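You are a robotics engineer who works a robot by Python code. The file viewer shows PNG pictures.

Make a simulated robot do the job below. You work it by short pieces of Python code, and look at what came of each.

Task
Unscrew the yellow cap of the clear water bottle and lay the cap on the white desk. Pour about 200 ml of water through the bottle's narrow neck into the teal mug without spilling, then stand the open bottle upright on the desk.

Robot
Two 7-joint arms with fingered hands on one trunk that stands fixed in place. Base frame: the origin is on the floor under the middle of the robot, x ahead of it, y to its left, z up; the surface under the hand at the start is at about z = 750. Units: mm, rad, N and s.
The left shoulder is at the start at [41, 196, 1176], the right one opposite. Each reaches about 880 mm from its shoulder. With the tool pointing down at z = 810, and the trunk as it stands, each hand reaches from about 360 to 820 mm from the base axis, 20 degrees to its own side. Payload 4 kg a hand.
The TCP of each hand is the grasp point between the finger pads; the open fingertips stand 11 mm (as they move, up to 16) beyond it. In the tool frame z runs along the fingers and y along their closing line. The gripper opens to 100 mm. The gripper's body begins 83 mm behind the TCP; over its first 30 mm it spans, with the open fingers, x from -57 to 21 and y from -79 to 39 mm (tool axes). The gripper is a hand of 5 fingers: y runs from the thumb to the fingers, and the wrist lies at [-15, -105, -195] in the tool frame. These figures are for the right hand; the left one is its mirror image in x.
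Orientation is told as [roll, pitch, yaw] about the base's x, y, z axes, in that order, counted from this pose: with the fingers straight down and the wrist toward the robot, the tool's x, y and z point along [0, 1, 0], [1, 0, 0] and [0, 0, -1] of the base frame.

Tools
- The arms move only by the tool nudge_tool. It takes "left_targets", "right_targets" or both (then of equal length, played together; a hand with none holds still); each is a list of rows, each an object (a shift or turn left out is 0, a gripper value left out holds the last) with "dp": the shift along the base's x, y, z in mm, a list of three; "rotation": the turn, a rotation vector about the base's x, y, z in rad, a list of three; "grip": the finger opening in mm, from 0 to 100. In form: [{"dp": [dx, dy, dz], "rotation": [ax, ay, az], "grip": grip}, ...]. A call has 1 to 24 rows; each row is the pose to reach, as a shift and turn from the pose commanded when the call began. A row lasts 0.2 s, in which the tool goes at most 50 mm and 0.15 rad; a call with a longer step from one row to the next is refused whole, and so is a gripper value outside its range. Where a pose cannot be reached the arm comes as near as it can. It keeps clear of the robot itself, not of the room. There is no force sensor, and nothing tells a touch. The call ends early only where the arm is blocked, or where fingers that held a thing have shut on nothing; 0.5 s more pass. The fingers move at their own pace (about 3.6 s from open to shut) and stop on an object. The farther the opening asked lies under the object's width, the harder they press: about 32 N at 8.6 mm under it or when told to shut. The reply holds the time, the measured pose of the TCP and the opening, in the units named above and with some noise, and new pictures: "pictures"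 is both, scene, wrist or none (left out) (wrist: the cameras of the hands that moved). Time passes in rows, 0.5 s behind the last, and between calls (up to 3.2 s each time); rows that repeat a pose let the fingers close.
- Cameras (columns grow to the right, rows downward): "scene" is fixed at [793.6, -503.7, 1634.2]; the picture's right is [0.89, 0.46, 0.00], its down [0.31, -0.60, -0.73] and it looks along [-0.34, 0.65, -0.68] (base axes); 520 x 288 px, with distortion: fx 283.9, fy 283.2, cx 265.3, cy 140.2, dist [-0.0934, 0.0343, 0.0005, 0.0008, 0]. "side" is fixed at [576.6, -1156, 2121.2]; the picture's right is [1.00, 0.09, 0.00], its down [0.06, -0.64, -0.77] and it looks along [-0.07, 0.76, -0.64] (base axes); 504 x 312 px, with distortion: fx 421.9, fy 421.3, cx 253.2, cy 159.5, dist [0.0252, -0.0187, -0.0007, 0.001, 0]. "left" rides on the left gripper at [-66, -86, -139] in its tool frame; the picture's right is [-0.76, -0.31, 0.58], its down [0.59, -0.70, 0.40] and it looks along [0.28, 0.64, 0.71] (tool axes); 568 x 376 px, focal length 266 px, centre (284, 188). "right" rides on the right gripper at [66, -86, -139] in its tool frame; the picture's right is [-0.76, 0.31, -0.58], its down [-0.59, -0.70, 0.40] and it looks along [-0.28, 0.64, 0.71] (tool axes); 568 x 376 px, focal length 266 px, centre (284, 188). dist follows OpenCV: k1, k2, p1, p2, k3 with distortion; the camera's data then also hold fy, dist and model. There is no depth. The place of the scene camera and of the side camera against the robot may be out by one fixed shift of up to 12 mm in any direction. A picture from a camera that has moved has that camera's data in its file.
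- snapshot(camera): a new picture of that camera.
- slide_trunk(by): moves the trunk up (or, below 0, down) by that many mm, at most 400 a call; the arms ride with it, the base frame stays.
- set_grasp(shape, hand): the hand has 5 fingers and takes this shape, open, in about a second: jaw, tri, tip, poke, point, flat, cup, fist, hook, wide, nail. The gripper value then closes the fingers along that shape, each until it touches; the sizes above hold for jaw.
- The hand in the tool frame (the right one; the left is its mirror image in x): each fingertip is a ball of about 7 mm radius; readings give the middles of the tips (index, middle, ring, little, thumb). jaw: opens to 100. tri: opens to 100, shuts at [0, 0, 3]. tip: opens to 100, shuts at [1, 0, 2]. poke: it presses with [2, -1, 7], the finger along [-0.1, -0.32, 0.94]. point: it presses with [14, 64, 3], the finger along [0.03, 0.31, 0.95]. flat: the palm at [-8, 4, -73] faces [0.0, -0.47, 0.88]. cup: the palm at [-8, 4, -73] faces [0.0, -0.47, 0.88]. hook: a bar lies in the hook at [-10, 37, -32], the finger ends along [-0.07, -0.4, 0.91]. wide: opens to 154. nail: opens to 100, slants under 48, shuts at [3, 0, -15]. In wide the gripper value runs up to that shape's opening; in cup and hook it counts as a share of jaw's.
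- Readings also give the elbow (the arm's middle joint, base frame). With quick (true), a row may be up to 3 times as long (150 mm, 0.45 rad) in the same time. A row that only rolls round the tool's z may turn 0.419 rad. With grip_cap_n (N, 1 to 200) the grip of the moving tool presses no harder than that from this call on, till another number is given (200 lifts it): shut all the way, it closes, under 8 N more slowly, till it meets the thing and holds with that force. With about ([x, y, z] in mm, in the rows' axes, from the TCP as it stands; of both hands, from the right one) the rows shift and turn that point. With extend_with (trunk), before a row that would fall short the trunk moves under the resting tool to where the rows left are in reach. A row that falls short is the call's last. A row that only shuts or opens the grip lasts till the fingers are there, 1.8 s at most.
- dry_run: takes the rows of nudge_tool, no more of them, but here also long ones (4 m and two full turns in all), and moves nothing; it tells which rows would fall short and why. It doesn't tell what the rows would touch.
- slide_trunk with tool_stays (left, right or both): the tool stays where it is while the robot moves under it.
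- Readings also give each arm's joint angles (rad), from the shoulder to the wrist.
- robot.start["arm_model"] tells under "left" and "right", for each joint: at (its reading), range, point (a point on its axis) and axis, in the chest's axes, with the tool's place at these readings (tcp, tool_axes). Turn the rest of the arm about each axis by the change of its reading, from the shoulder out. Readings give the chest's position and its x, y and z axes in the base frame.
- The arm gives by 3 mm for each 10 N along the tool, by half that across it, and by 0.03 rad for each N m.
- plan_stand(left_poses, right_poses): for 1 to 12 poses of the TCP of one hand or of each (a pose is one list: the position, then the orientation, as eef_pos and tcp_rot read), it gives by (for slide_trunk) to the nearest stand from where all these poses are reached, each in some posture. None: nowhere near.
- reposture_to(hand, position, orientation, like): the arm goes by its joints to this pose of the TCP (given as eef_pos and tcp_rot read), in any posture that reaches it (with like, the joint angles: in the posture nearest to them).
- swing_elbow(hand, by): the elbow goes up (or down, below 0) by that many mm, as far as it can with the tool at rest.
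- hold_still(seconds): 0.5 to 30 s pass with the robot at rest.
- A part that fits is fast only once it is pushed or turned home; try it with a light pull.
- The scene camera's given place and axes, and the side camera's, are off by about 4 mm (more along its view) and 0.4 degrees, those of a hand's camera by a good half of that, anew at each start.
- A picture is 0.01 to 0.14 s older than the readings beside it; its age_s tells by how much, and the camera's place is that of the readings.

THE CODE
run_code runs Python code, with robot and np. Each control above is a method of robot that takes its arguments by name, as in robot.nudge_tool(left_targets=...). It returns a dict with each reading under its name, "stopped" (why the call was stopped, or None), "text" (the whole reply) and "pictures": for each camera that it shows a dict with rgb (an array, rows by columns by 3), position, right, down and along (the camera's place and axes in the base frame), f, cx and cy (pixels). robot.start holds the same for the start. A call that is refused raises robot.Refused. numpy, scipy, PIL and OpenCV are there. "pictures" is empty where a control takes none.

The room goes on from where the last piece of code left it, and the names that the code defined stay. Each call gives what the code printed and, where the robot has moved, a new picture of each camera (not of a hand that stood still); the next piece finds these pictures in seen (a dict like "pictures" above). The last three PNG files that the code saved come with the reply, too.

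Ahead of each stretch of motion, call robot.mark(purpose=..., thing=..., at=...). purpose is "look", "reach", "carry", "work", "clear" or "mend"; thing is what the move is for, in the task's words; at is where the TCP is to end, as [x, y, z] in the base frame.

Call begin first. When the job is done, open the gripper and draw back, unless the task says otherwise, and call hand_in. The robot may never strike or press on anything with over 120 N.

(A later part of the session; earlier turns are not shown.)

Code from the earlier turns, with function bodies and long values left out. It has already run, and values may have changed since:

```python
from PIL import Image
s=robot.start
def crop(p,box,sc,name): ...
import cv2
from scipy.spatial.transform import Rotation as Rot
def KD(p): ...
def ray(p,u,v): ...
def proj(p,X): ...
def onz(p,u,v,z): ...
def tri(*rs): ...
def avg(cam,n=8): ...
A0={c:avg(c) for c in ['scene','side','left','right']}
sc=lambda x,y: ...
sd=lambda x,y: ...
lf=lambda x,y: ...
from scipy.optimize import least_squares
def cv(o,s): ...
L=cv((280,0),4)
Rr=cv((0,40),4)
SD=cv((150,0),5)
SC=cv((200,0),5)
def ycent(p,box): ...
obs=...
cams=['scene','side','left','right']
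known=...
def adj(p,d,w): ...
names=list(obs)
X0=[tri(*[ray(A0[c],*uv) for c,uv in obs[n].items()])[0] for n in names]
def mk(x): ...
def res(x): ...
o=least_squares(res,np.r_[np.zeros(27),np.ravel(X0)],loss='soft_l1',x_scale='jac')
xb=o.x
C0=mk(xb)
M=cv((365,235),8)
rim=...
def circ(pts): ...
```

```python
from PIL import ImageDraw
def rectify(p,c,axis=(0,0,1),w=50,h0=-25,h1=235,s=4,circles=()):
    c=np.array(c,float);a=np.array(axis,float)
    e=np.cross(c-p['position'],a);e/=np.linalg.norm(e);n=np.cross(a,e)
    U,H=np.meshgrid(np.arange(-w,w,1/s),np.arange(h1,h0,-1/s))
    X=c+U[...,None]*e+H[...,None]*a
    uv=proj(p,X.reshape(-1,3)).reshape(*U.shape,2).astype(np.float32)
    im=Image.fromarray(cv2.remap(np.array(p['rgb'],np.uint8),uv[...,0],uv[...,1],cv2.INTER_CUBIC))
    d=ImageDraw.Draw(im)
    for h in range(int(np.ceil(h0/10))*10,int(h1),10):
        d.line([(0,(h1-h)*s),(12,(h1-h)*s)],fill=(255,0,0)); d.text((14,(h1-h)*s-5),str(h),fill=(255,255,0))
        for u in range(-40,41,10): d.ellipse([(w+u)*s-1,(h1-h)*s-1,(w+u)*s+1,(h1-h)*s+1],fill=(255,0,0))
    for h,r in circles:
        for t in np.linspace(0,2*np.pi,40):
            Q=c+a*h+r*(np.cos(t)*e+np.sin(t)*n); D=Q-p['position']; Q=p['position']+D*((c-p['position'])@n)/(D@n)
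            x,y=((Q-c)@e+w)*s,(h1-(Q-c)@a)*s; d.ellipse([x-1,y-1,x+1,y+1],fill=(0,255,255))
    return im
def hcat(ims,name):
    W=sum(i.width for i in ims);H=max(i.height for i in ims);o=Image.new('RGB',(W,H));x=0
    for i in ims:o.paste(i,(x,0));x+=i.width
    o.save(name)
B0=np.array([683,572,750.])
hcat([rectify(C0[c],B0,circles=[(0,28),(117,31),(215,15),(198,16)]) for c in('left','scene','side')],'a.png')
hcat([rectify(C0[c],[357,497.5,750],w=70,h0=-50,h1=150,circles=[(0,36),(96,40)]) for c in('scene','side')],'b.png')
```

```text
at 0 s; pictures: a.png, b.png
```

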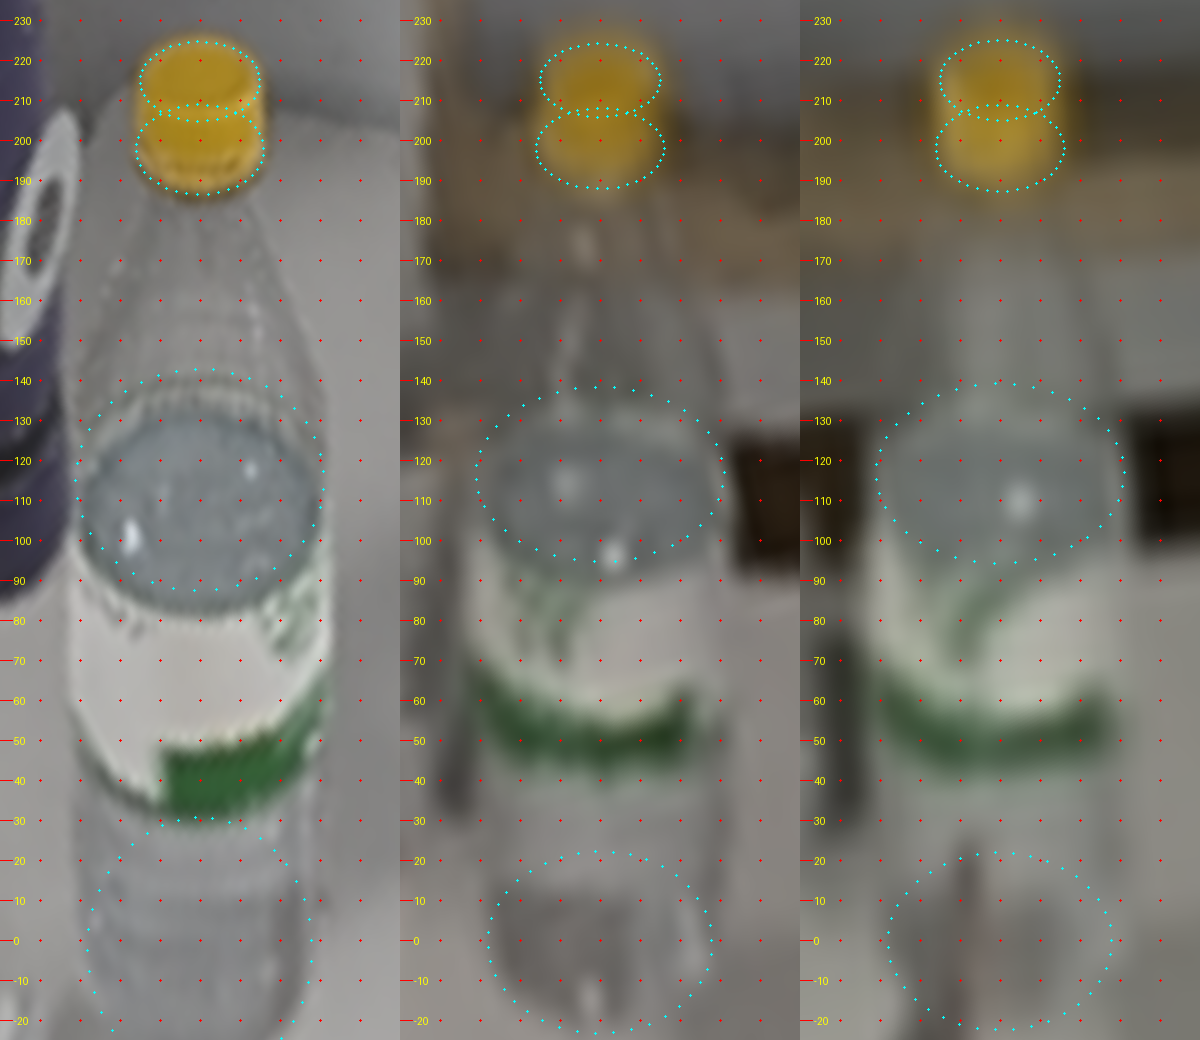

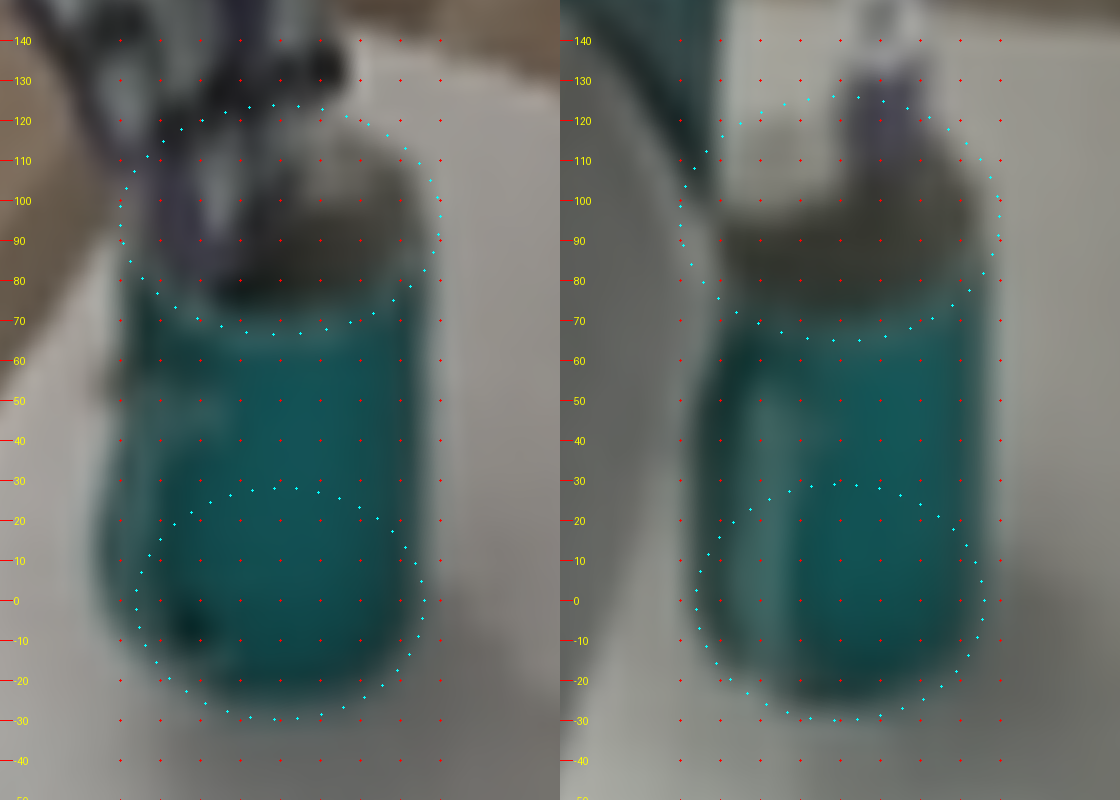

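```python
AM=s['arm_model']
R0=np.array([[0,1,0],[1,0,0],[0,0,-1.]]).T
ST=dict(s)
def Rof(rpy): return Rot.from_euler('xyz',rpy).as_matrix()@R0
def rpyof(R): return Rot.from_matrix(R@R0.T).as_euler('xyz')
def Rz(d): return Rot.from_euler('z',d,degrees=True).as_matrix()
def fk(h,q,st=None,dz=0):
    st=st or ST;m=AM[h];Rc=np.array(st['chest axes']).T;pc=np.array(st['chest position'])+[0,0,dz]
    R=Rc.copy();t=pc.copy();pts=[];ax=[]
    for i in range(7):
        a=np.array(m['axis'][i]);p=np.array(m['point'][i]);pts.append(R@p+t);ax.append(R@a)
        Ri=Rot.from_rotvec(a/np.linalg.norm(a)*(q[i]-m['at'][i])).as_matrix()
        t=R@(p-Ri@p)+t;R=R@Ri
    return R@np.array(m['tcp'])+t,R@np.array(m['tool_axes']).T,np.array(pts),np.array(ax)
def ik(h,p,R,q0,dz=0,it=40,mid=0.02):
    rg=np.array(AM[h]['range']);q=np.array(q0,float)
    for k in range(it):
        pp,RR,pts,ax=fk(h,q,dz=dz)
        e=np.r_[(p-pp)/300,Rot.from_matrix(R@RR.T).as_rotvec()]
        if k>4 and np.linalg.norm(e)<1e-4:break
        J=np.r_[np.cross(ax,pp-pts).T/300,ax.T]
        u=(q-rg.mean(1))/(np.ptp(rg,axis=1)/2)
        W=np.ones(7)
        for _ in range(2):
            Jw=J*W;Ji=Jw.T@np.linalg.inv(Jw@Jw.T+1e-4*np.eye(6))
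            dq=Ji@e
            if k<4:dq+=W*((np.eye(7)-Ji@Jw)@(-mid*5*u**5))
            W=np.where(((q+dq<rg[:,0]+.02)|(q+dq>rg[:,1]-.02))&(abs(u)>.97),0,W)
        dq*=min(1,.3/max(abs(dq).max(),1e-9));q=np.clip(q+dq,rg[:,0]+.02,rg[:,1]-.02)
    return q,np.linalg.norm(e)
Rside0=np.array([[0,0,-1],[0,1,0],[1,0,0.]]).T
Rside=lambda yaw:Rz(yaw)@Rside0
def rows_from(p0,R0_,poses):
    out=[]
    for p,R,g in poses:
        r={'dp':[float(x) for x in np.array(p)-p0],'rotation':[float(x) for x in Rot.from_matrix(R@R0_.T).as_rotvec()]}
        if g is not None:r['grip']=float(g)
        out.append(r)
    return out
CMD={h:(np.array(s[h+'_eef_pos']),Rof(s[h+'_tcp_rot'])) for h in('left','right')}
for yaw in(0,10,20):
    R=Rside(yaw);pg=B0+[0,0,100]+R[:,2]*12
    r=robot.dry_run(left_targets=rows_from(*CMD['left'],[(pg-R[:,2]*110+[0,0,60],R,100),(pg,R,100)]))
    print(yaw,r)
    q=np.array(s['left_joint angles'])
    for t in np.linspace(0,1,20):
        q,e=ik('left',CMD['left'][0]*(1-t)+pg*t,Rot.from_rotvec(Rot.from_matrix(R@CMD['left'][1].T).as_rotvec()*t).as_matrix()@CMD['left'][1],q)
    print(q,e,fk('left',q)[2][[3,5]])
print('charger',tri(ray(C0['scene'],*SC(682,532)),ray(C0['side'],*SD(684,648)),ray(C0['left'],*L(45,872))))
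for a in[(102,790),(183,925),(45,1005)]:print(onz(C0['left'],*L(*a),790))
for a in[(10,862),(55,835),(80,885),(30,915)]:print('ch',onz(C0['left'],*L(*a),822))
for a in[(460,740),(440,830),(300,940),(200,983)]:print('cable',onz(C0['left'],*L(*a),753))
print('cable arc',tri(ray(C0['scene'],*SC(624,528)),ray(C0['left'],*L(105,995))))
```

```text
0 {'stopped': None, 'text': 'every row is in reach\nleft fingertips at the last pose, as now bent (base frame): [[695.0, 627.0, 857.0], [699.0, 629.0, 840.0], [695.0, 630.0, 823.0], [674.0, 625.0, 808.0], [698.0, 514.0, 851.0]]', 'every row is in reach': '', 'left fingertips at the last pose, as now bent (base frame)': [[695.0, 627.0, 857.0], [699.0, 629.0, 840.0], [695.0, 630.0, 823.0], [674.0, 625.0, 808.0], [698.0, 514.0, 851.0]], 'pictures': {}}
[0.623 0.31  0.426 0.785 0.671 0.203 0.931] 1.4885425821323327e-09 [[233.768 312.305 916.16 ]
 [500.027 466.847 835.058]]
10 {'stopped': None, 'text': 'every row is in reach\nleft fingertips at the last pose, as now bent (base frame): [[685.0, 628.0, 857.0], [689.0, 631.0, 840.0], [685.0, 631.0, 823.0], [665.0, 622.0, 808.0], [708.0, 517.0, 851.0]]', 'every row is in reach': '', 'left fingertips at the last pose, as now bent (base frame)': [[685.0, 628.0, 857.0], [689.0, 631.0, 840.0], [685.0, 631.0, 823.0], [665.0, 622.0, 808.0], [708.0, 517.0, 851.0]], 'pictures': {}}
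[0.772 0.122 0.858 0.749 0.169 0.271 0.966] 2.9070972861530685e-09 [[274.118 260.402 931.496]
 [521.067 436.671 835.062]]
20 {'stopped': None, 'text': 'every row is in reach\nleft fingertips at the last pose, as now bent (base frame): [[675.0, 628.0, 857.0], [678.0, 631.0, 840.0], [674.0, 630.0, 823.0], [656.0, 619.0, 808.0], [717.0, 523.0, 851.0]]', 'every row is in reach': '', 'left fingertips at the last pose, as now bent (base frame)': [[675.0, 628.0, 857.0], [678.0, 631.0, 840.0], [674.0, 630.0, 823.0], [656.0, 619.0, 808.0], [717.0, 523.0, 851.0]], 'pictures': {}}
[ 0.958  0.055  1.276  0.619 -0.206  0.472  0.93 ] 3.577180964976655e-09 [[310.956 243.484 968.076]
 [547.025 410.608 835.057]]
charger (array([588.28 , 635.73 , 816.535]), [0.4, 1.8, 1.5])
[628.258 594.986 790.   ]
[529.955 588.191 790.   ]
[536.745 675.242 790.   ]
ch [601.585 648.933 822.   ]
ch [598.123 618.95  822.   ]
ch [563.343 617.372 822.   ]
ch [566.324 649.333 822.   ]
cable [549.084 430.113 753.   ]
cable [515.216 463.287 753.   ]
cable [507.146 548.705 753.   ]
cable [517.338 605.29  753.   ]
cable arc (array([525.8  , 644.865, 790.938]), [4.6, 4.6])
at 0 s; pictures: scene, side
```

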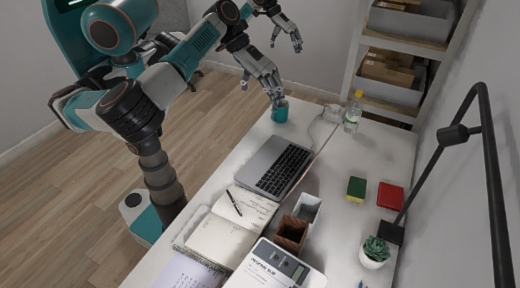

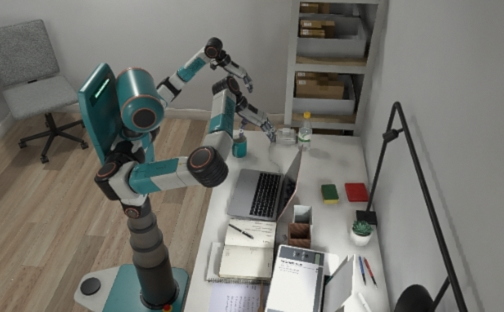

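```python
Rdown=lambda yaw:Rz(yaw)@R0
def dry(h,poses,**k):
    return robot.dry_run(**{h+'_targets':rows_from(*CMD[h],poses)},**k)['text']
for pos in[(330,200,1000),(330,300,1000),(400,250,1000),(420,400,1050)]:
    yaws=list(range(0,341,20))
    print(pos,'CCW',dry('right',[(pos,Rdown(y),60) for y in yaws])[:900]);
    print(pos,'CW',dry('right',[(pos,Rdown(-y),60) for y in range(0,121,20)])[:700]);print()
```

```text
(330, 200, 1000) CCW right hand would fall short: row 6, 7, 8, 9, 10, 13, 14, 15, 16, 17 (row 6: joint 7 at its end (1 is at the shoulder); short by 1.0 mm and 0.087 rad; another posture of the arm reaches the last pose; with extend_with the robot looks for a place from which the rows are in reach)
right fingertips at the last pose, as now bent (base frame): [[384.0, 186.0, 1001.0], [380.0, 169.0, 997.0], [375.0, 153.0, 1001.0], [366.0, 141.0, 1022.0], [276.0, 219.0, 998.0]]
(330, 200, 1000) CW right hand would fall short: row 4, 5, 6, 7 (row 4: joint 2, 6 at its end (1 is at the shoulder); short by 1.0 mm and 0.122 rad; no clear posture reaches the last pose from here; it does with the tool turned by [0.227, -0.122, 0.0] rad about the base axes; with extend_with the robot looks for a place from which the rows are in reach)
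right fingertips at the last pose, as now bent (base frame): [[308.0, 148.0, 1001.0], [293.0, 155.0, 997.0], [278.0, 164.0, 1001.0], [267.0, 175.0, 1022.0], [359.0, 249.0, 998.0]]

(330, 300, 1000) CCW right hand would fall short: row 1, 2, 6, 7, 8, 9, 10, 11, 12, 13, 14, 15, 16, 17, 18 (row 1: joint 2 at its end (1 is at the shoulder); short by 25.0 mm and 0.0 rad; no clear posture reaches the last pose from here; it does with the tool turned by [0.244, 0.105, 0.0] rad about the base axes; with extend_with the robot looks for a place from which the rows are in reach)
right fingertips at the last pose, as now bent (base frame): [[384.0, 286.0, 1001.0], [380.0, 269.0, 997.0], [375.0, 253.0, 1001.0], [366.0, 241.0, 1022.0], [276.0, 319.0, 998.0]]
(330, 300, 1000) CW right hand would fall short: row 1, 2, 3, 4, 5, 6, 7 (row 1: joint 2 at its end (1 is at the shoulder); short by 25.0 mm and 0.0 rad; no clear posture reaches the last pose from here; with extend_with the robot looks for a place from which the rows are in reach)
right fingertips at the last pose, as now bent (base frame): [[308.0, 248.0, 1001.0], [293.0, 255.0, 997.0], [278.0, 264.0, 1001.0], [267.0, 275.0, 1022.0], [359.0, 349.0, 998.0]]

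(400, 250, 1000) CCW right hand would fall short: row 6, 7, 8, 9, 10, 11, 12, 13, 14, 15, 16, 17, 18 (row 6: joint 7 at its end (1 is at the shoulder); short by 1.0 mm and 0.262 rad; another posture of the arm reaches the last pose; with extend_with the robot looks for a place from which the rows are in reach)
right fingertips at the last pose, as now bent (base frame): [[454.0, 236.0, 1001.0], [450.0, 219.0, 997.0], [445.0, 203.0, 1001.0], [436.0, 191.0, 1022.0], [346.0, 269.0, 998.0]]
(400, 250, 1000) CW right hand would fall short: row 3, 4, 5, 6, 7 (row 3: joint 2 at its end (1 is at the shoulder); short by 0.0 mm and 0.227 rad; no clear posture reaches the last pose from here; it does with the tool turned by [0.454, -0.262, 0.0] rad about the base axes; with extend_with the robot looks for a place from which the rows are in reach)
right fingertips at the last pose, as now bent (base frame): [[378.0, 198.0, 1001.0], [363.0, 205.0, 997.0], [348.0, 214.0, 1001.0], [337.0, 225.0, 1022.0], [429.0, 299.0, 998.0]]

(420, 400, 1050) CCW right hand would fall short: row 1, 2, 3, 4, 5, 6, 7, 8, 9, 10, 11, 12, 13, 14, 15, 16, 17, 18 (row 1: joint 2 at its end (1 is at the shoulder); short by 112.0 mm and 0.0 rad; no clear posture reaches the last pose from here; with extend_with the robot looks for a place from which the rows are in reach)
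right fingertips at the last pose, as now bent (base frame): [[474.0, 386.0, 1051.0], [470.0, 369.0, 1047.0], [465.0, 353.0, 1051.0], [456.0, 341.0, 1072.0], [366.0, 419.0, 1048.0]]
(420, 400, 1050) CW right hand would fall short: row 1, 2, 3, 4, 5, 6, 7 (row 1: joint 2 at its end (1 is at the shoulder); short by 112.0 mm and 0.0 rad; no clear posture reaches the last pose from here; with extend_with the robot looks for a place from which the rows are in reach)
right fingertips at the last pose, as now bent (base frame): [[398.0, 348.0, 1051.0], [383.0, 355.0, 1047.0], [368.0, 364.0, 1051.0], [357.0, 375.0, 1072.0], [449.0, 449.0, 1048.0]]
at 0 s; pictures: scene, side
```

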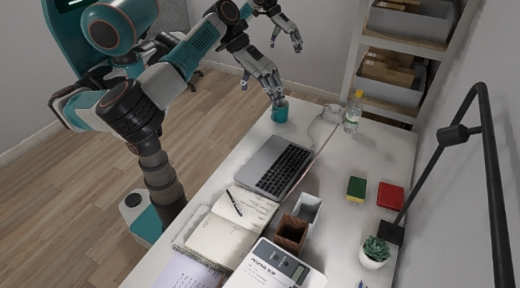

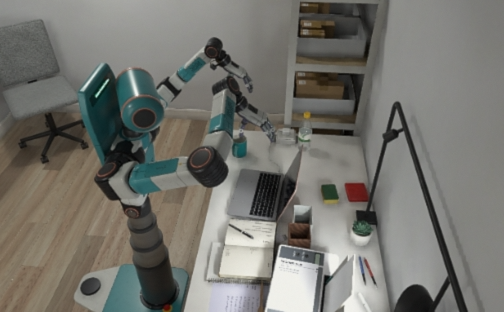

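```python
def yawrange(pos,q0,dz=0,y0=40):
    q,e=ik('right',np.array(pos,float),Rdown(y0),q0,dz,it=80)
    if e>1e-3:return None
    out=[]
    for sg in(-1,1):
        qq=q.copy();y=y0
        while abs(y-y0)<360:
            q2,e=ik('right',np.array(pos,float),Rdown(y+sg*10),qq,dz,it=25)
            if e>2e-3:break
            qq=q2;y+=sg*10
        out.append((y,qq.round(2)))
    return out
qa=np.array(s['right_joint angles']);qb=qa.copy();qb[4]+=np.pi;qb[5]*=-1;qb[6]+=np.pi
for pos in[(310,200,1000),(310,100,1000),(400,100,1020),(310,280,1000),(400,0,1020)]:
    for dz in(0,150):
        print(pos,dz,'A',yawrange(pos,qa,dz));print('      B',yawrange(pos,qb,dz))
```

```text
(310, 200, 1000) 0 A [(-30, array([ 2.04, -0.38, -1.71,  1.76, -1.58,  1.79, -0.54])), (90, array([ 1.79,  0.15, -1.64,  2.  , -1.68,  0.85, -2.77]))]
      B [(-30, array([ 2.01, -0.38, -1.7 ,  1.76,  1.54, -1.82,  2.6 ])), (210, array([ 1.65, -0.35, -1.53,  1.18,  2.14, -1.93, -2.01]))]
(310, 200, 1000) 150 A [(-30, array([ 1.45, -0.38, -1.86,  1.68, -2.1 ,  1.94, -0.55])), (140, array([ 2.08, -0.38, -2.47,  1.56, -2.84, -0.63, -2.04]))]
      B [(-30, array([ 1.41, -0.37, -1.83,  1.68,  1.  , -1.98,  2.57])), (210, array([ 1.38, -0.37, -1.7 ,  1.09,  1.9 , -1.8 , -2.15]))]
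(310, 100, 1000) 0 A [(-320, array([ 2.78, -0.14, -2.28,  2.41,  0.75, -0.43,  2.41])), (90, array([ 1.75,  0.46, -1.62,  2.24, -1.65,  0.88, -2.87]))]
      B [(-70, array([ 2.5 , -0.37, -2.04,  1.84,  2.26, -1.41,  2.93])), (280, array([ 1.95, -0.21, -1.73,  1.78,  1.95, -1.93, -2.95]))]
(310, 100, 1000) 150 A [(-290, array([ 0.3 ,  0.09, -0.78,  2.25, -2.68,  1.7 ,  2.97])), (130, array([ 2.13, -0.12, -2.54,  1.89, -2.76, -0.43, -2.17]))]
      B [(-40, array([ 1.53, -0.17, -1.91,  1.97,  1.18, -1.94,  2.87])), (280, array([ 1.64, -0.26, -1.96,  1.7 ,  1.66, -1.82, -2.92]))]
(400, 100, 1020) 0 A [(-320, array([ 2.8 , -0.2 , -2.51,  2.17,  0.38, -0.13,  2.67])), (80, array([ 1.7 ,  0.46, -1.52,  2.01, -1.61,  0.98, -2.95]))]
      B [(-100, array([ 2.37, -0.38, -2.25,  1.41,  2.48, -1.62,  2.97])), (250, array([ 1.95, -0.19, -1.82,  1.35,  2.1 , -1.98, -2.89]))]
(400, 100, 1020) 150 A [(-320, array([ 2.1 ,  0.01, -2.38,  2.11,  0.6 , -0.69,  2.01])), (110, array([ 2.12, -0.02, -2.55,  1.75, -2.8 , -0.41, -1.91]))]
      B [(-70, array([ 1.61, -0.17, -1.87,  1.57,  1.43, -1.92,  2.97])), (260, array([ 1.63, -0.22, -1.89,  1.35,  1.73, -1.89, -2.98]))]
(310, 280, 1000) 0 A [(20, array([ 1.86, -0.33, -1.63,  1.79, -2.03,  1.54, -1.32])), (90, array([ 1.77, -0.08, -1.63,  1.76, -1.66,  0.86, -2.79]))]
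      B [(20, array([ 1.8 , -0.33, -1.6 ,  1.79,  1.07, -1.59,  1.79])), (160, array([ 1.54, -0.35, -1.39,  1.14,  2.01, -1.55, -1.28]))]
(310, 280, 1000) 150 A [(10, array([ 1.38, -0.38, -1.81,  1.65, -2.44,  1.68, -1.23])), (90, array([ 1.67, -0.17, -1.98,  1.68, -1.91,  0.55, -2.64]))]
      B [(10, array([ 1.34, -0.37, -1.79,  1.65,  0.67, -1.7 ,  1.88])), (160, array([ 1.3 , -0.36, -1.57,  1.04,  1.88, -1.41, -1.46]))]
(400, 0, 1020) 0 A [(-290, array([ 2.55,  0.42, -2.5 ,  2.21, -0.83,  0.2 ,  2.92])), (70, array([ 1.65,  0.77, -1.46,  2.21, -1.65,  1.04, -2.88]))]
      B [(-120, array([ 2.54, -0.3 , -2.54,  1.63,  2.77, -1.44,  2.97])), (260, array([ 1.97,  0.1 , -1.81,  1.73,  1.97, -1.97, -2.98]))]
(400, 0, 1020) 150 A [(-310, array([ 0.31,  0.11, -0.44,  2.25, -2.7 ,  1.77,  2.97])), (80, array([ 1.96,  0.55, -2.31,  2.09, -1.73,  0.3 , -2.98]))]
      B [(-60, array([ 1.58,  0.15, -1.85,  1.95,  1.23, -1.95,  2.86])), (260, array([ 1.68,  0.06, -1.94,  1.68,  1.7 , -1.83, -2.93]))]
at 0 s; pictures: none, as the robot has not moved
```

```python
def short(t): return t.split('\n')[0][:330]
R=Rside(10);pg=B0+[0,0,105]+R[:,2]*12
pre=[(pg-R[:,2]*110+[0,0,60],R,100),(pg,R,100),(pg+[0,0,100],R,100),([500,350,980],Rside(-30),100)]
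for pos in[(320,170,920),(360,170,920),(400,170,920)]:
    print(pos,'L up',short(dry('left',pre+[(pos,Rside(y),60) for y in range(-60,11,10)])))
    print(pos,'L dn',short(dry('left',pre+[(pos,Rside(y),60) for y in range(-60,-131,-10)])))
    p2=np.array(pos)+[0,0,105]
    print(' R ccw',short(dry('right',[(p2,Rdown(y),60) for y in range(10,131,10)])))
    print(' R cw',short(dry('right',[(p2,Rdown(-y),60) for y in range(10,131,10)])))
for pos in[(310,150,762),(312,220,762)]:
    for y in(0,45,80):
        print(pos,y,short(dry('right',[((330,170,1030),Rdown(y),60),(pos,Rdown(y),60)])))
MUG=np.array([356.3,497,849.])
for yaw in(-45,-30,-15,0,15):
    R=Rside(yaw);ax=Rz(yaw+45)@[1,0,0];ps=[]
    for t in(0,30,60,80,100):
        Rt=Rot.from_rotvec(ax*np.radians(t)).as_matrix()@R
        ps.append((MUG+[0,0,35+max(0,80-t)*2.3]-Rt@[-108,0,-12],Rt,60))
    print('pour',yaw,short(dry('left',pre+[((330,170,920),Rside(-70),60)]+ps)))
```

```text
(320, 170, 920) L up left hand would fall short: row 10 (row 10: the arm would meet the robot's body; short by 1.0 mm and 0.192 rad; another posture of the arm reaches the last pose; with extend_with the robot looks for a place from which the rows are in reach)
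(320, 170, 920) L dn every row is in reach
 R ccw right hand would fall short: row 10, 11, 12, 13 (row 10: joint 7 at its end (1 is at the shoulder); short by 1.0 mm and 0.07 rad; another posture of the arm reaches the last pose; with extend_with the robot looks for a place from which the rows are in reach)
 R cw every row is in reach
(360, 170, 920) L up left hand would fall short: row 9 (row 9: the arm would meet the robot's body; short by 0.0 mm and 0.087 rad; another posture of the arm reaches the last pose; with extend_with the robot looks for a place from which the rows are in reach)
(360, 170, 920) L dn every row is in reach
 R ccw right hand would fall short: row 10, 11, 12, 13 (row 10: joint 7 at its end (1 is at the shoulder); short by 1.0 mm and 0.175 rad; another posture of the arm reaches the last pose; with extend_with the robot looks for a place from which the rows are in reach)
 R cw every row is in reach
(400, 170, 920) L up left hand would fall short: row 11 (row 11: the arm would meet the robot's body; short by 1.0 mm and 0.175 rad; another posture of the arm reaches the last pose; with extend_with the robot looks for a place from which the rows are in reach)
(400, 170, 920) L dn every row is in reach
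 R ccw right hand would fall short: row 9, 10, 11, 12, 13 (row 9: joint 7 at its end (1 is at the shoulder); short by 2.0 mm and 0.105 rad; another posture of the arm reaches the last pose; with extend_with the robot looks for a place from which the rows are in reach)
 R cw right hand would fall short: row 11, 12 (row 11: joint 2, 6 at its end (1 is at the shoulder); short by 3.0 mm and 0.087 rad; another posture of the arm reaches the last pose; with extend_with the robot looks for a place from which the rows are in reach)
(310, 150, 762) 0 every row is in reach
(310, 150, 762) 45 every row is in reach
(310, 150, 762) 80 every row is in reach
(312, 220, 762) 0 every row is in reach
(312, 220, 762) 45 every row is in reach
(312, 220, 762) 80 every row is in reach
pour -45 every row is in reach
pour -30 every row is in reach
pour -15 every row is in reach
pour 0 every row is in reach
pour 15 every row is in reach
at 0 s; pictures: scene, side
```

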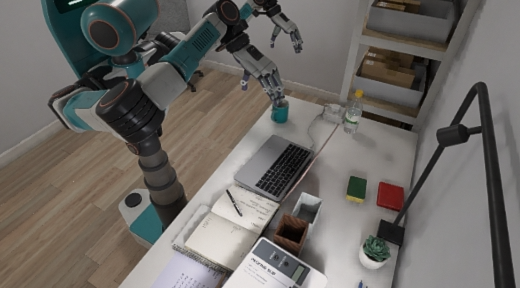

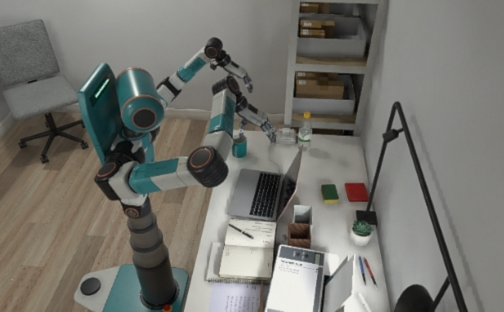

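```python
from scipy.interpolate import PchipInterpolator
CMD={h:(np.array(s[h+'_eef_pos']),R0.copy()) for h in('left','right')}
LOG=[]
def upd(r):
    for k,v in r.items():
        if k!='pictures':ST[k]=v
    LOG.append(r)
def pose(h,st=None):
    st=st or ST;return np.array(st[h+'_eef_pos']),Rof(st[h+'_tcp_rot'])
def show(hs=('left','right')):
    print('t',ST['time'],'stopped',ST['stopped'],'chest',ST['chest position'])
    for h in hs:
        p,R=pose(h);print(h,p,'err',p-CMD[h][0],Rot.from_matrix(R@CMD[h][1].T).as_rotvec(),'grip',ST[h+'_grip_width'],'elbow',ST[h+'_elbow'],'q',ST[h+'_joint angles'])
def go(left=None,right=None,**k):
    a={}
    if left is not None and right is not None:
        n=max(len(left),len(right));left=left+[left[-1]]*(n-len(left));right=right+[right[-1]]*(n-len(right))
    for h,ps in(('left',left),('right',right)):
        if ps is not None:a[h+'_targets']=rows_from(*CMD[h],ps)
    r=robot.nudge_tool(**a,**k);upd(r)
    for h,ps in(('left',left),('right',right)):
        if ps is not None:CMD[h]=(np.array(ps[-1][0],float),ps[-1][1])
    show([h for h,ps in(('left',left),('right',right)) if ps is not None])
    if r['stopped']:print(r['text'])
    return r
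def ease(n,a=.25):
    t=np.linspace(0,1,1001);v=np.minimum(1,np.minimum(t,1-t)/a);c=np.cumsum(v);c/=c[-1]
    return np.interp(np.arange(1,n+1)/n,t,c)
def path(h,wps,n,ts=None,g=None,start=None,a=.25):
    p0,Ra=start or CMD[h];ps=[p0]+[np.array(w[0],float) for w in wps];rv=[np.zeros(3)]+[Rot.from_matrix(w[1]@Ra.T).as_rotvec() for w in wps]
    if ts is None:
        d=np.maximum(np.linalg.norm(np.diff(ps,axis=0),axis=1)/45,np.linalg.norm(np.diff(rv,axis=0),axis=1)/.14);ts=np.cumsum(d)/d.sum()
    f=PchipInterpolator(np.r_[0,ts],np.c_[ps,rv])
    return [(x[:3],Rot.from_rotvec(x[3:]).as_matrix()@Ra,g) for x in f(ease(n,a))]
def steps(h,ps):
    al=[CMD[h]]+ps
    return max(np.linalg.norm(b[0]-a[0]) for a,b in zip(al,al[1:])),max(Rot.from_matrix(b[1]@a[1].T).magnitude() for a,b in zip(al,al[1:]))
RG=Rside(10);pg=B0+[0,0,108]+RG[:,2]*12
ppre=pg-RG[:,2]*75+[0,0,35]
ps=path('left',[(ppre,RG)],21,a=.2)
print(steps('left',ps),short(dry('left',ps)))
for p,R,g in ps[::3]+ps[-1:]:print(p,'wrist',p+R@[15,-105,-195],'fing',p+R@[45,60,0],'thumb',p+R@[0,-60,5])
```

```text
(np.float64(20.478408209552367), 0.13082900631990418) every row is in reach
[ 360.201  515.929 1108.926] wrist [ 253.172  531.481 1302.777] fing [ 419.761  561.508 1109.137] thumb [ 300.255  515.306 1103.349]
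[ 388.236  520.781 1085.711] wrist [ 252.259  541.056 1259.992] fing [ 440.503  574.522 1087.963] thumb [ 330.424  510.58  1072.345]
[ 435.072  528.888 1046.927] wrist [ 257.905  542.491 1179.974] fing [ 472.613  593.807 1048.001] thumb [ 386.051  502.155 1024.405]
[ 481.976  537.006 1008.087] wrist [ 277.843  526.794 1094.694] fing [ 503.562  608.611 1002.46 ] thumb [447.068 495.232 982.369]
[528.879 545.123 969.248] wrist [ 316.173  497.571 1011.32 ] fing [535.727 617.888 952.413] thumb [511.254 492.112 946.794]
[575.782 553.241 930.409] wrist [374.198 460.502 936.627] fing [571.35  621.461 899.564] thumb [575.98  494.504 917.184]
[613.59  559.785 899.1  ] wrist [434.253 429.574 886.514] fing [603.775 620.633 856.367] thumb [626.696 501.069 896.727]
[620.957 561.06  893.   ] wrist [447.153 423.794 878.   ] fing [610.538 620.149 848.   ] thumb [636.3  502.84 893.  ]
at 0 s; pictures: scene, side
```

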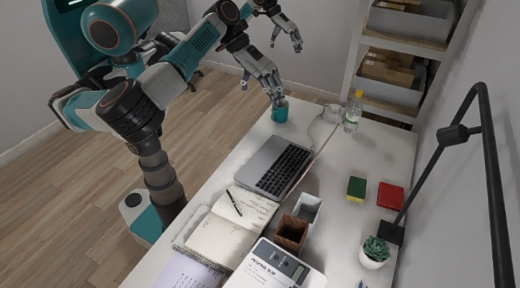

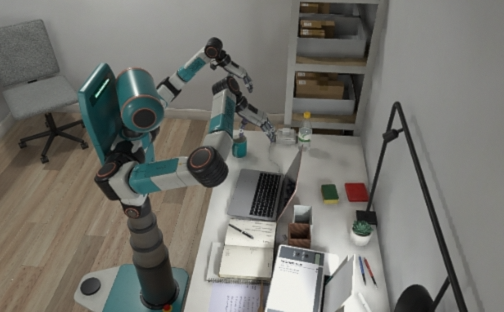

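```python
ppre=pg-RG[:,2]*72+[0,0,60]
ps=path('left',[(ppre,RG)],21,a=.2)
e=ease(21,.2);ps=[(p+[0,0,18*np.sin(np.pi*t)],R,g) for (p,R,g),t in zip(ps,e)]
robot.mark(purpose='reach',thing='clear water bottle',at=pg.tolist())
r=go(left=ps)
A1={c:avg(c,4) for c in['left']}
crop(A1['left'],(0,0,568,376),2,'a.png')
```

```text
t 5.2 stopped None chest [21.6, -0.5, 1177.7]
left [623.  559.8 918.1] err [-0.912 -1.781  0.1  ] [ 0.003 -0.002 -0.001] grip 99.8 elbow [232.1, 190.1, 887.4] q [0.6, -0.08, 0.885, 1.419, -0.152, -0.134, 1.271]
at 5 s; pictures: scene, left, side, a.png
```

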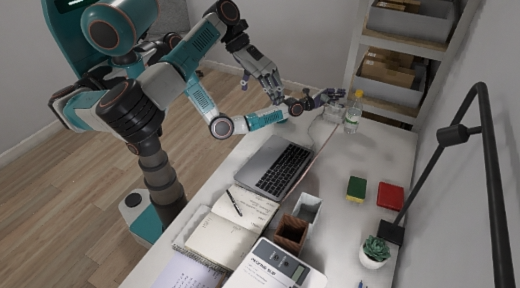

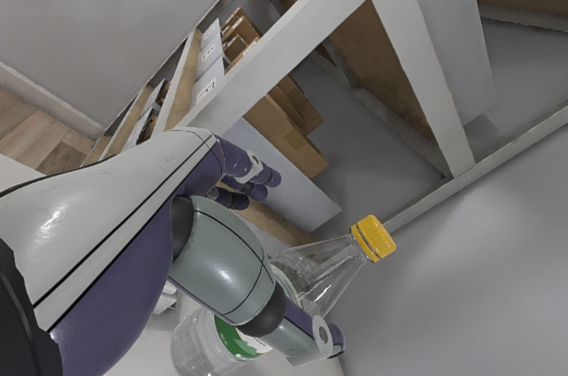

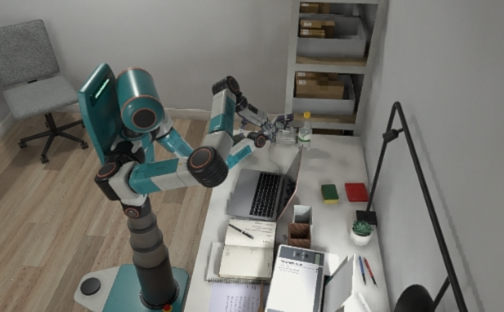

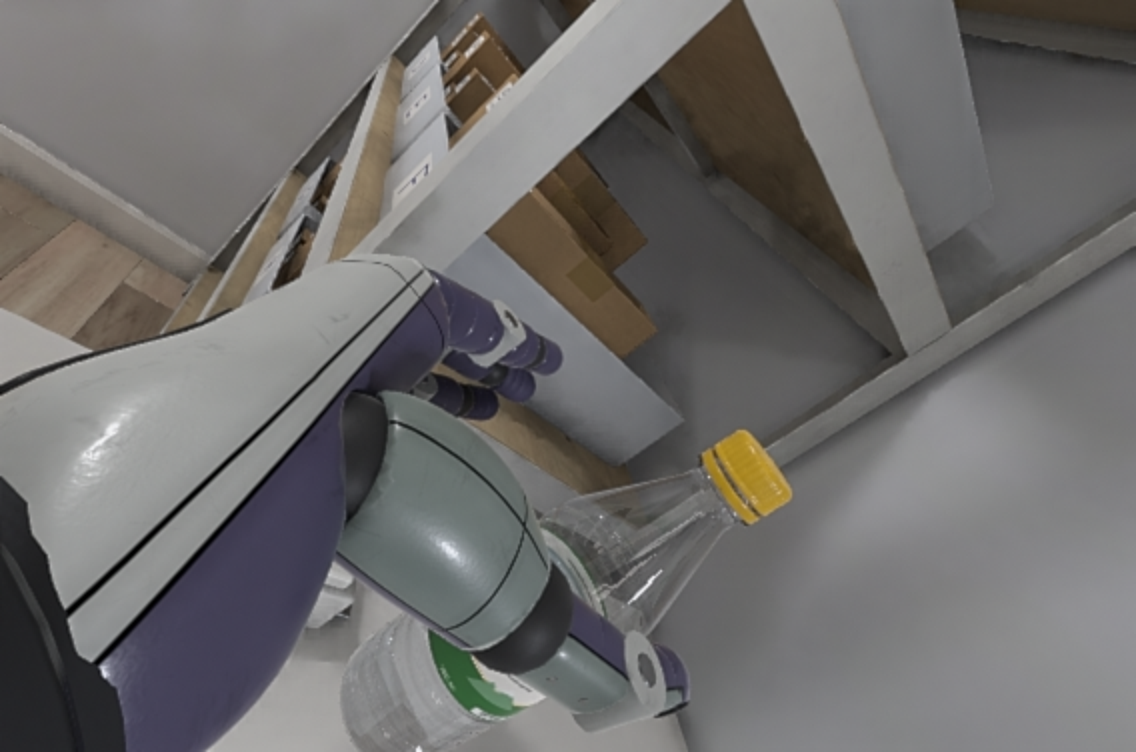

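```python
p1=A1['left']
u=ycent(p1,(345,210,402,266));print(u)
print(tri(ray(p1,*u),*[ray(C0[c],*uv) for c,uv in obs['cap'].items()]))
print(tri(ray(p1,*u),ray(A0['left'],*obs['cap']['left'])),tri(ray(p1,*u),ray(C0['left'],*obs['cap']['left'])))
hcat([rectify(p1,B0,s=5,h0=-30,h1=230),rectify(p1,B0,s=10,w=40,h0=100,h1=230)],'a.png')
A1['scene']=avg('scene',4);A1['side']=avg('side',4)
crop(A1['scene'],(230,60,390,170),8,'b.png')
```

```text
(np.float64(373.40926788486803), np.float64(237.1995461602771))
(array([683.551, 570.983, 956.553]), [3.0, 1.2, 0.9, 1.3])
(array([684.776, 570.493, 954.02 ]), [1.5, 1.5]) (array([689.028, 572.807, 953.558]), [1.1, 1.1])
at 5 s; pictures: a.png, b.png
```

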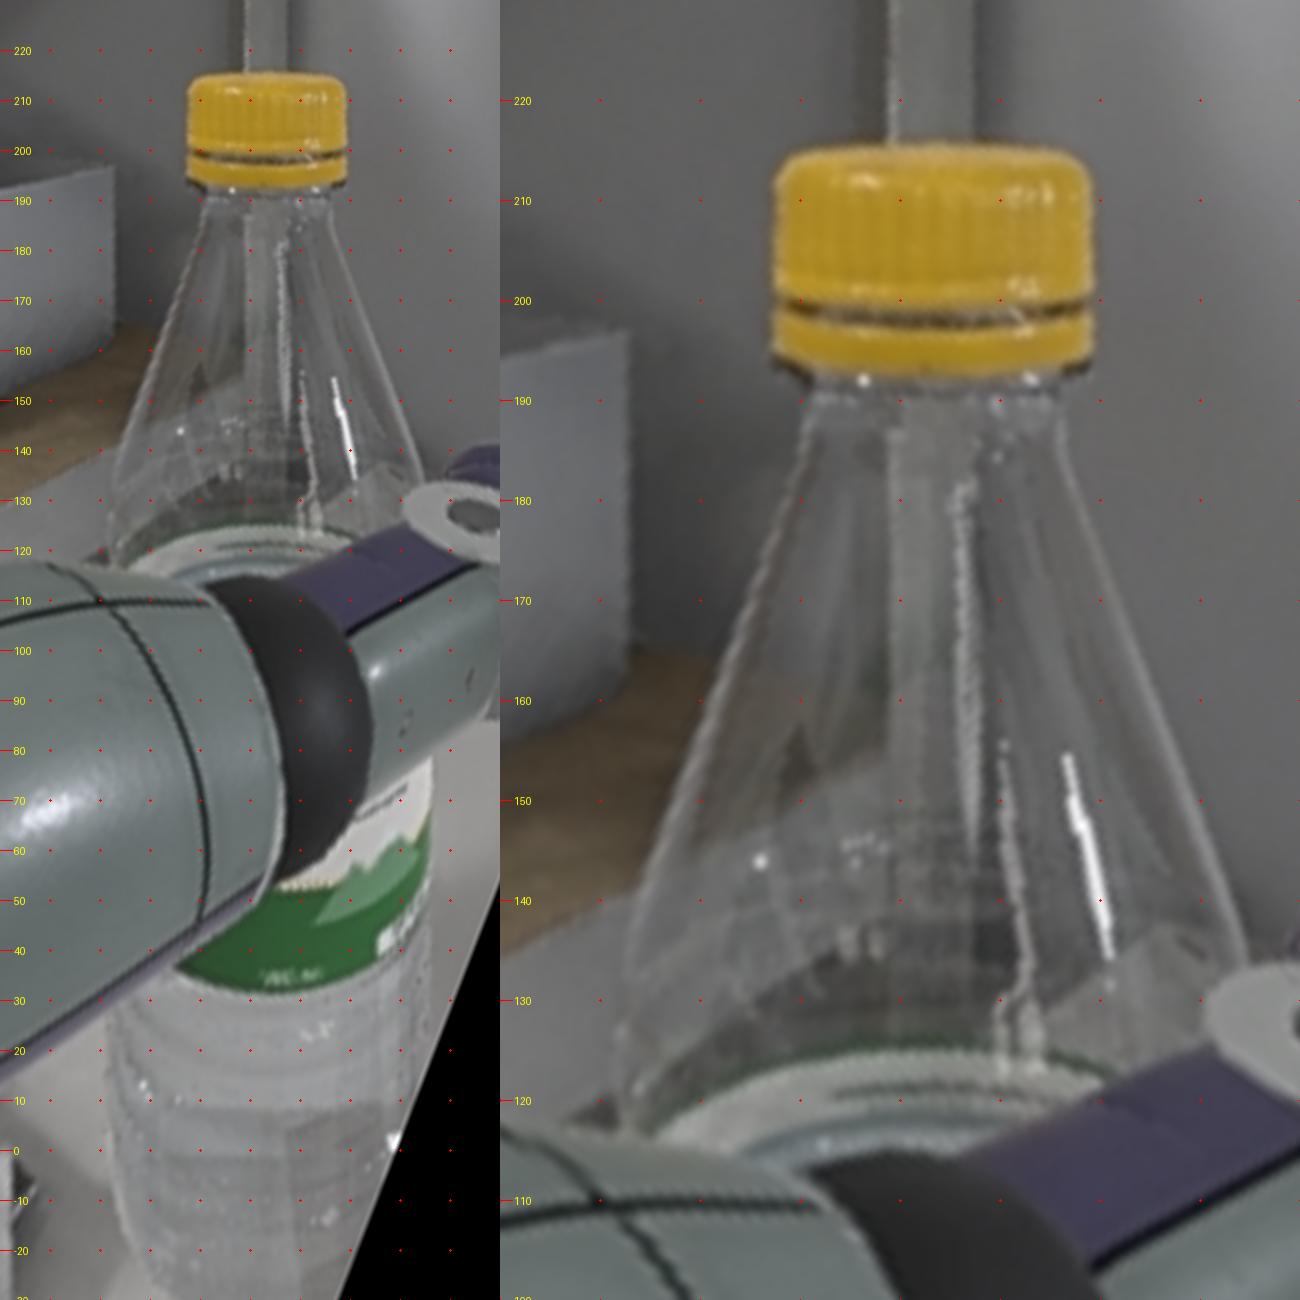

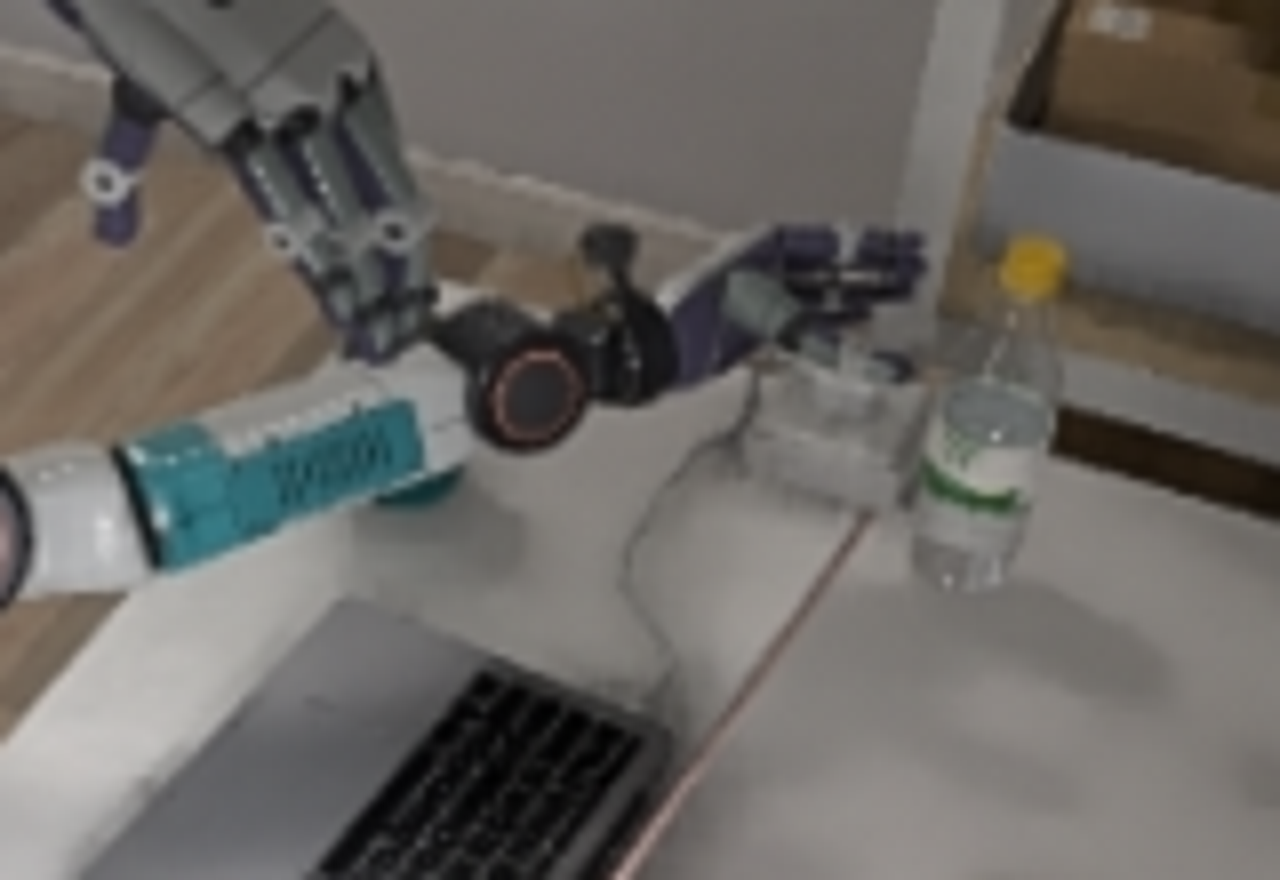

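```python
B0=np.array([685,570.5,750.]);pg=B0+[0,0,106]+RG[:,2]*12+[.5,1,0]
ps=path('left',[(pg,RG)],7,a=.35)
r=go(left=ps+[(pg,RG,40)])
print(ST['left_fingertips'])
A2={c:avg(c,4) for c in['left','scene','side']}
crop(A2['left'],(0,0,568,376),2,'a.png');crop(A2['scene'],(270,70,390,160),10,'b.png')
hcat([rectify(A2['left'],B0,s=5,h0=30,h1=230),rectify(A2['left'],B0,s=8,w=40,h0=100,h1=230)],'c.png')
```

```text
t 8.9 stopped None chest [21.7, -0.3, 1177.7]
left [696.7 573.6 857. ] err [-0.618  0.016  1.   ] [ 0.004  0.    -0.001] grip 42.5 elbow [283.3, 247.3, 934.7] q [0.815, 0.077, 0.993, 0.789, -0.188, 0.246, 1.183]
[[-5.4, 29.8, 2.7], [11.0, 28.6, 3.1], [26.9, 28.8, 0.2], [42.8, 34.7, -12.7], [-1.0, -33.7, 2.6]]
at 9 s; pictures: scene, left, side, a.png, b.png, c.png
```

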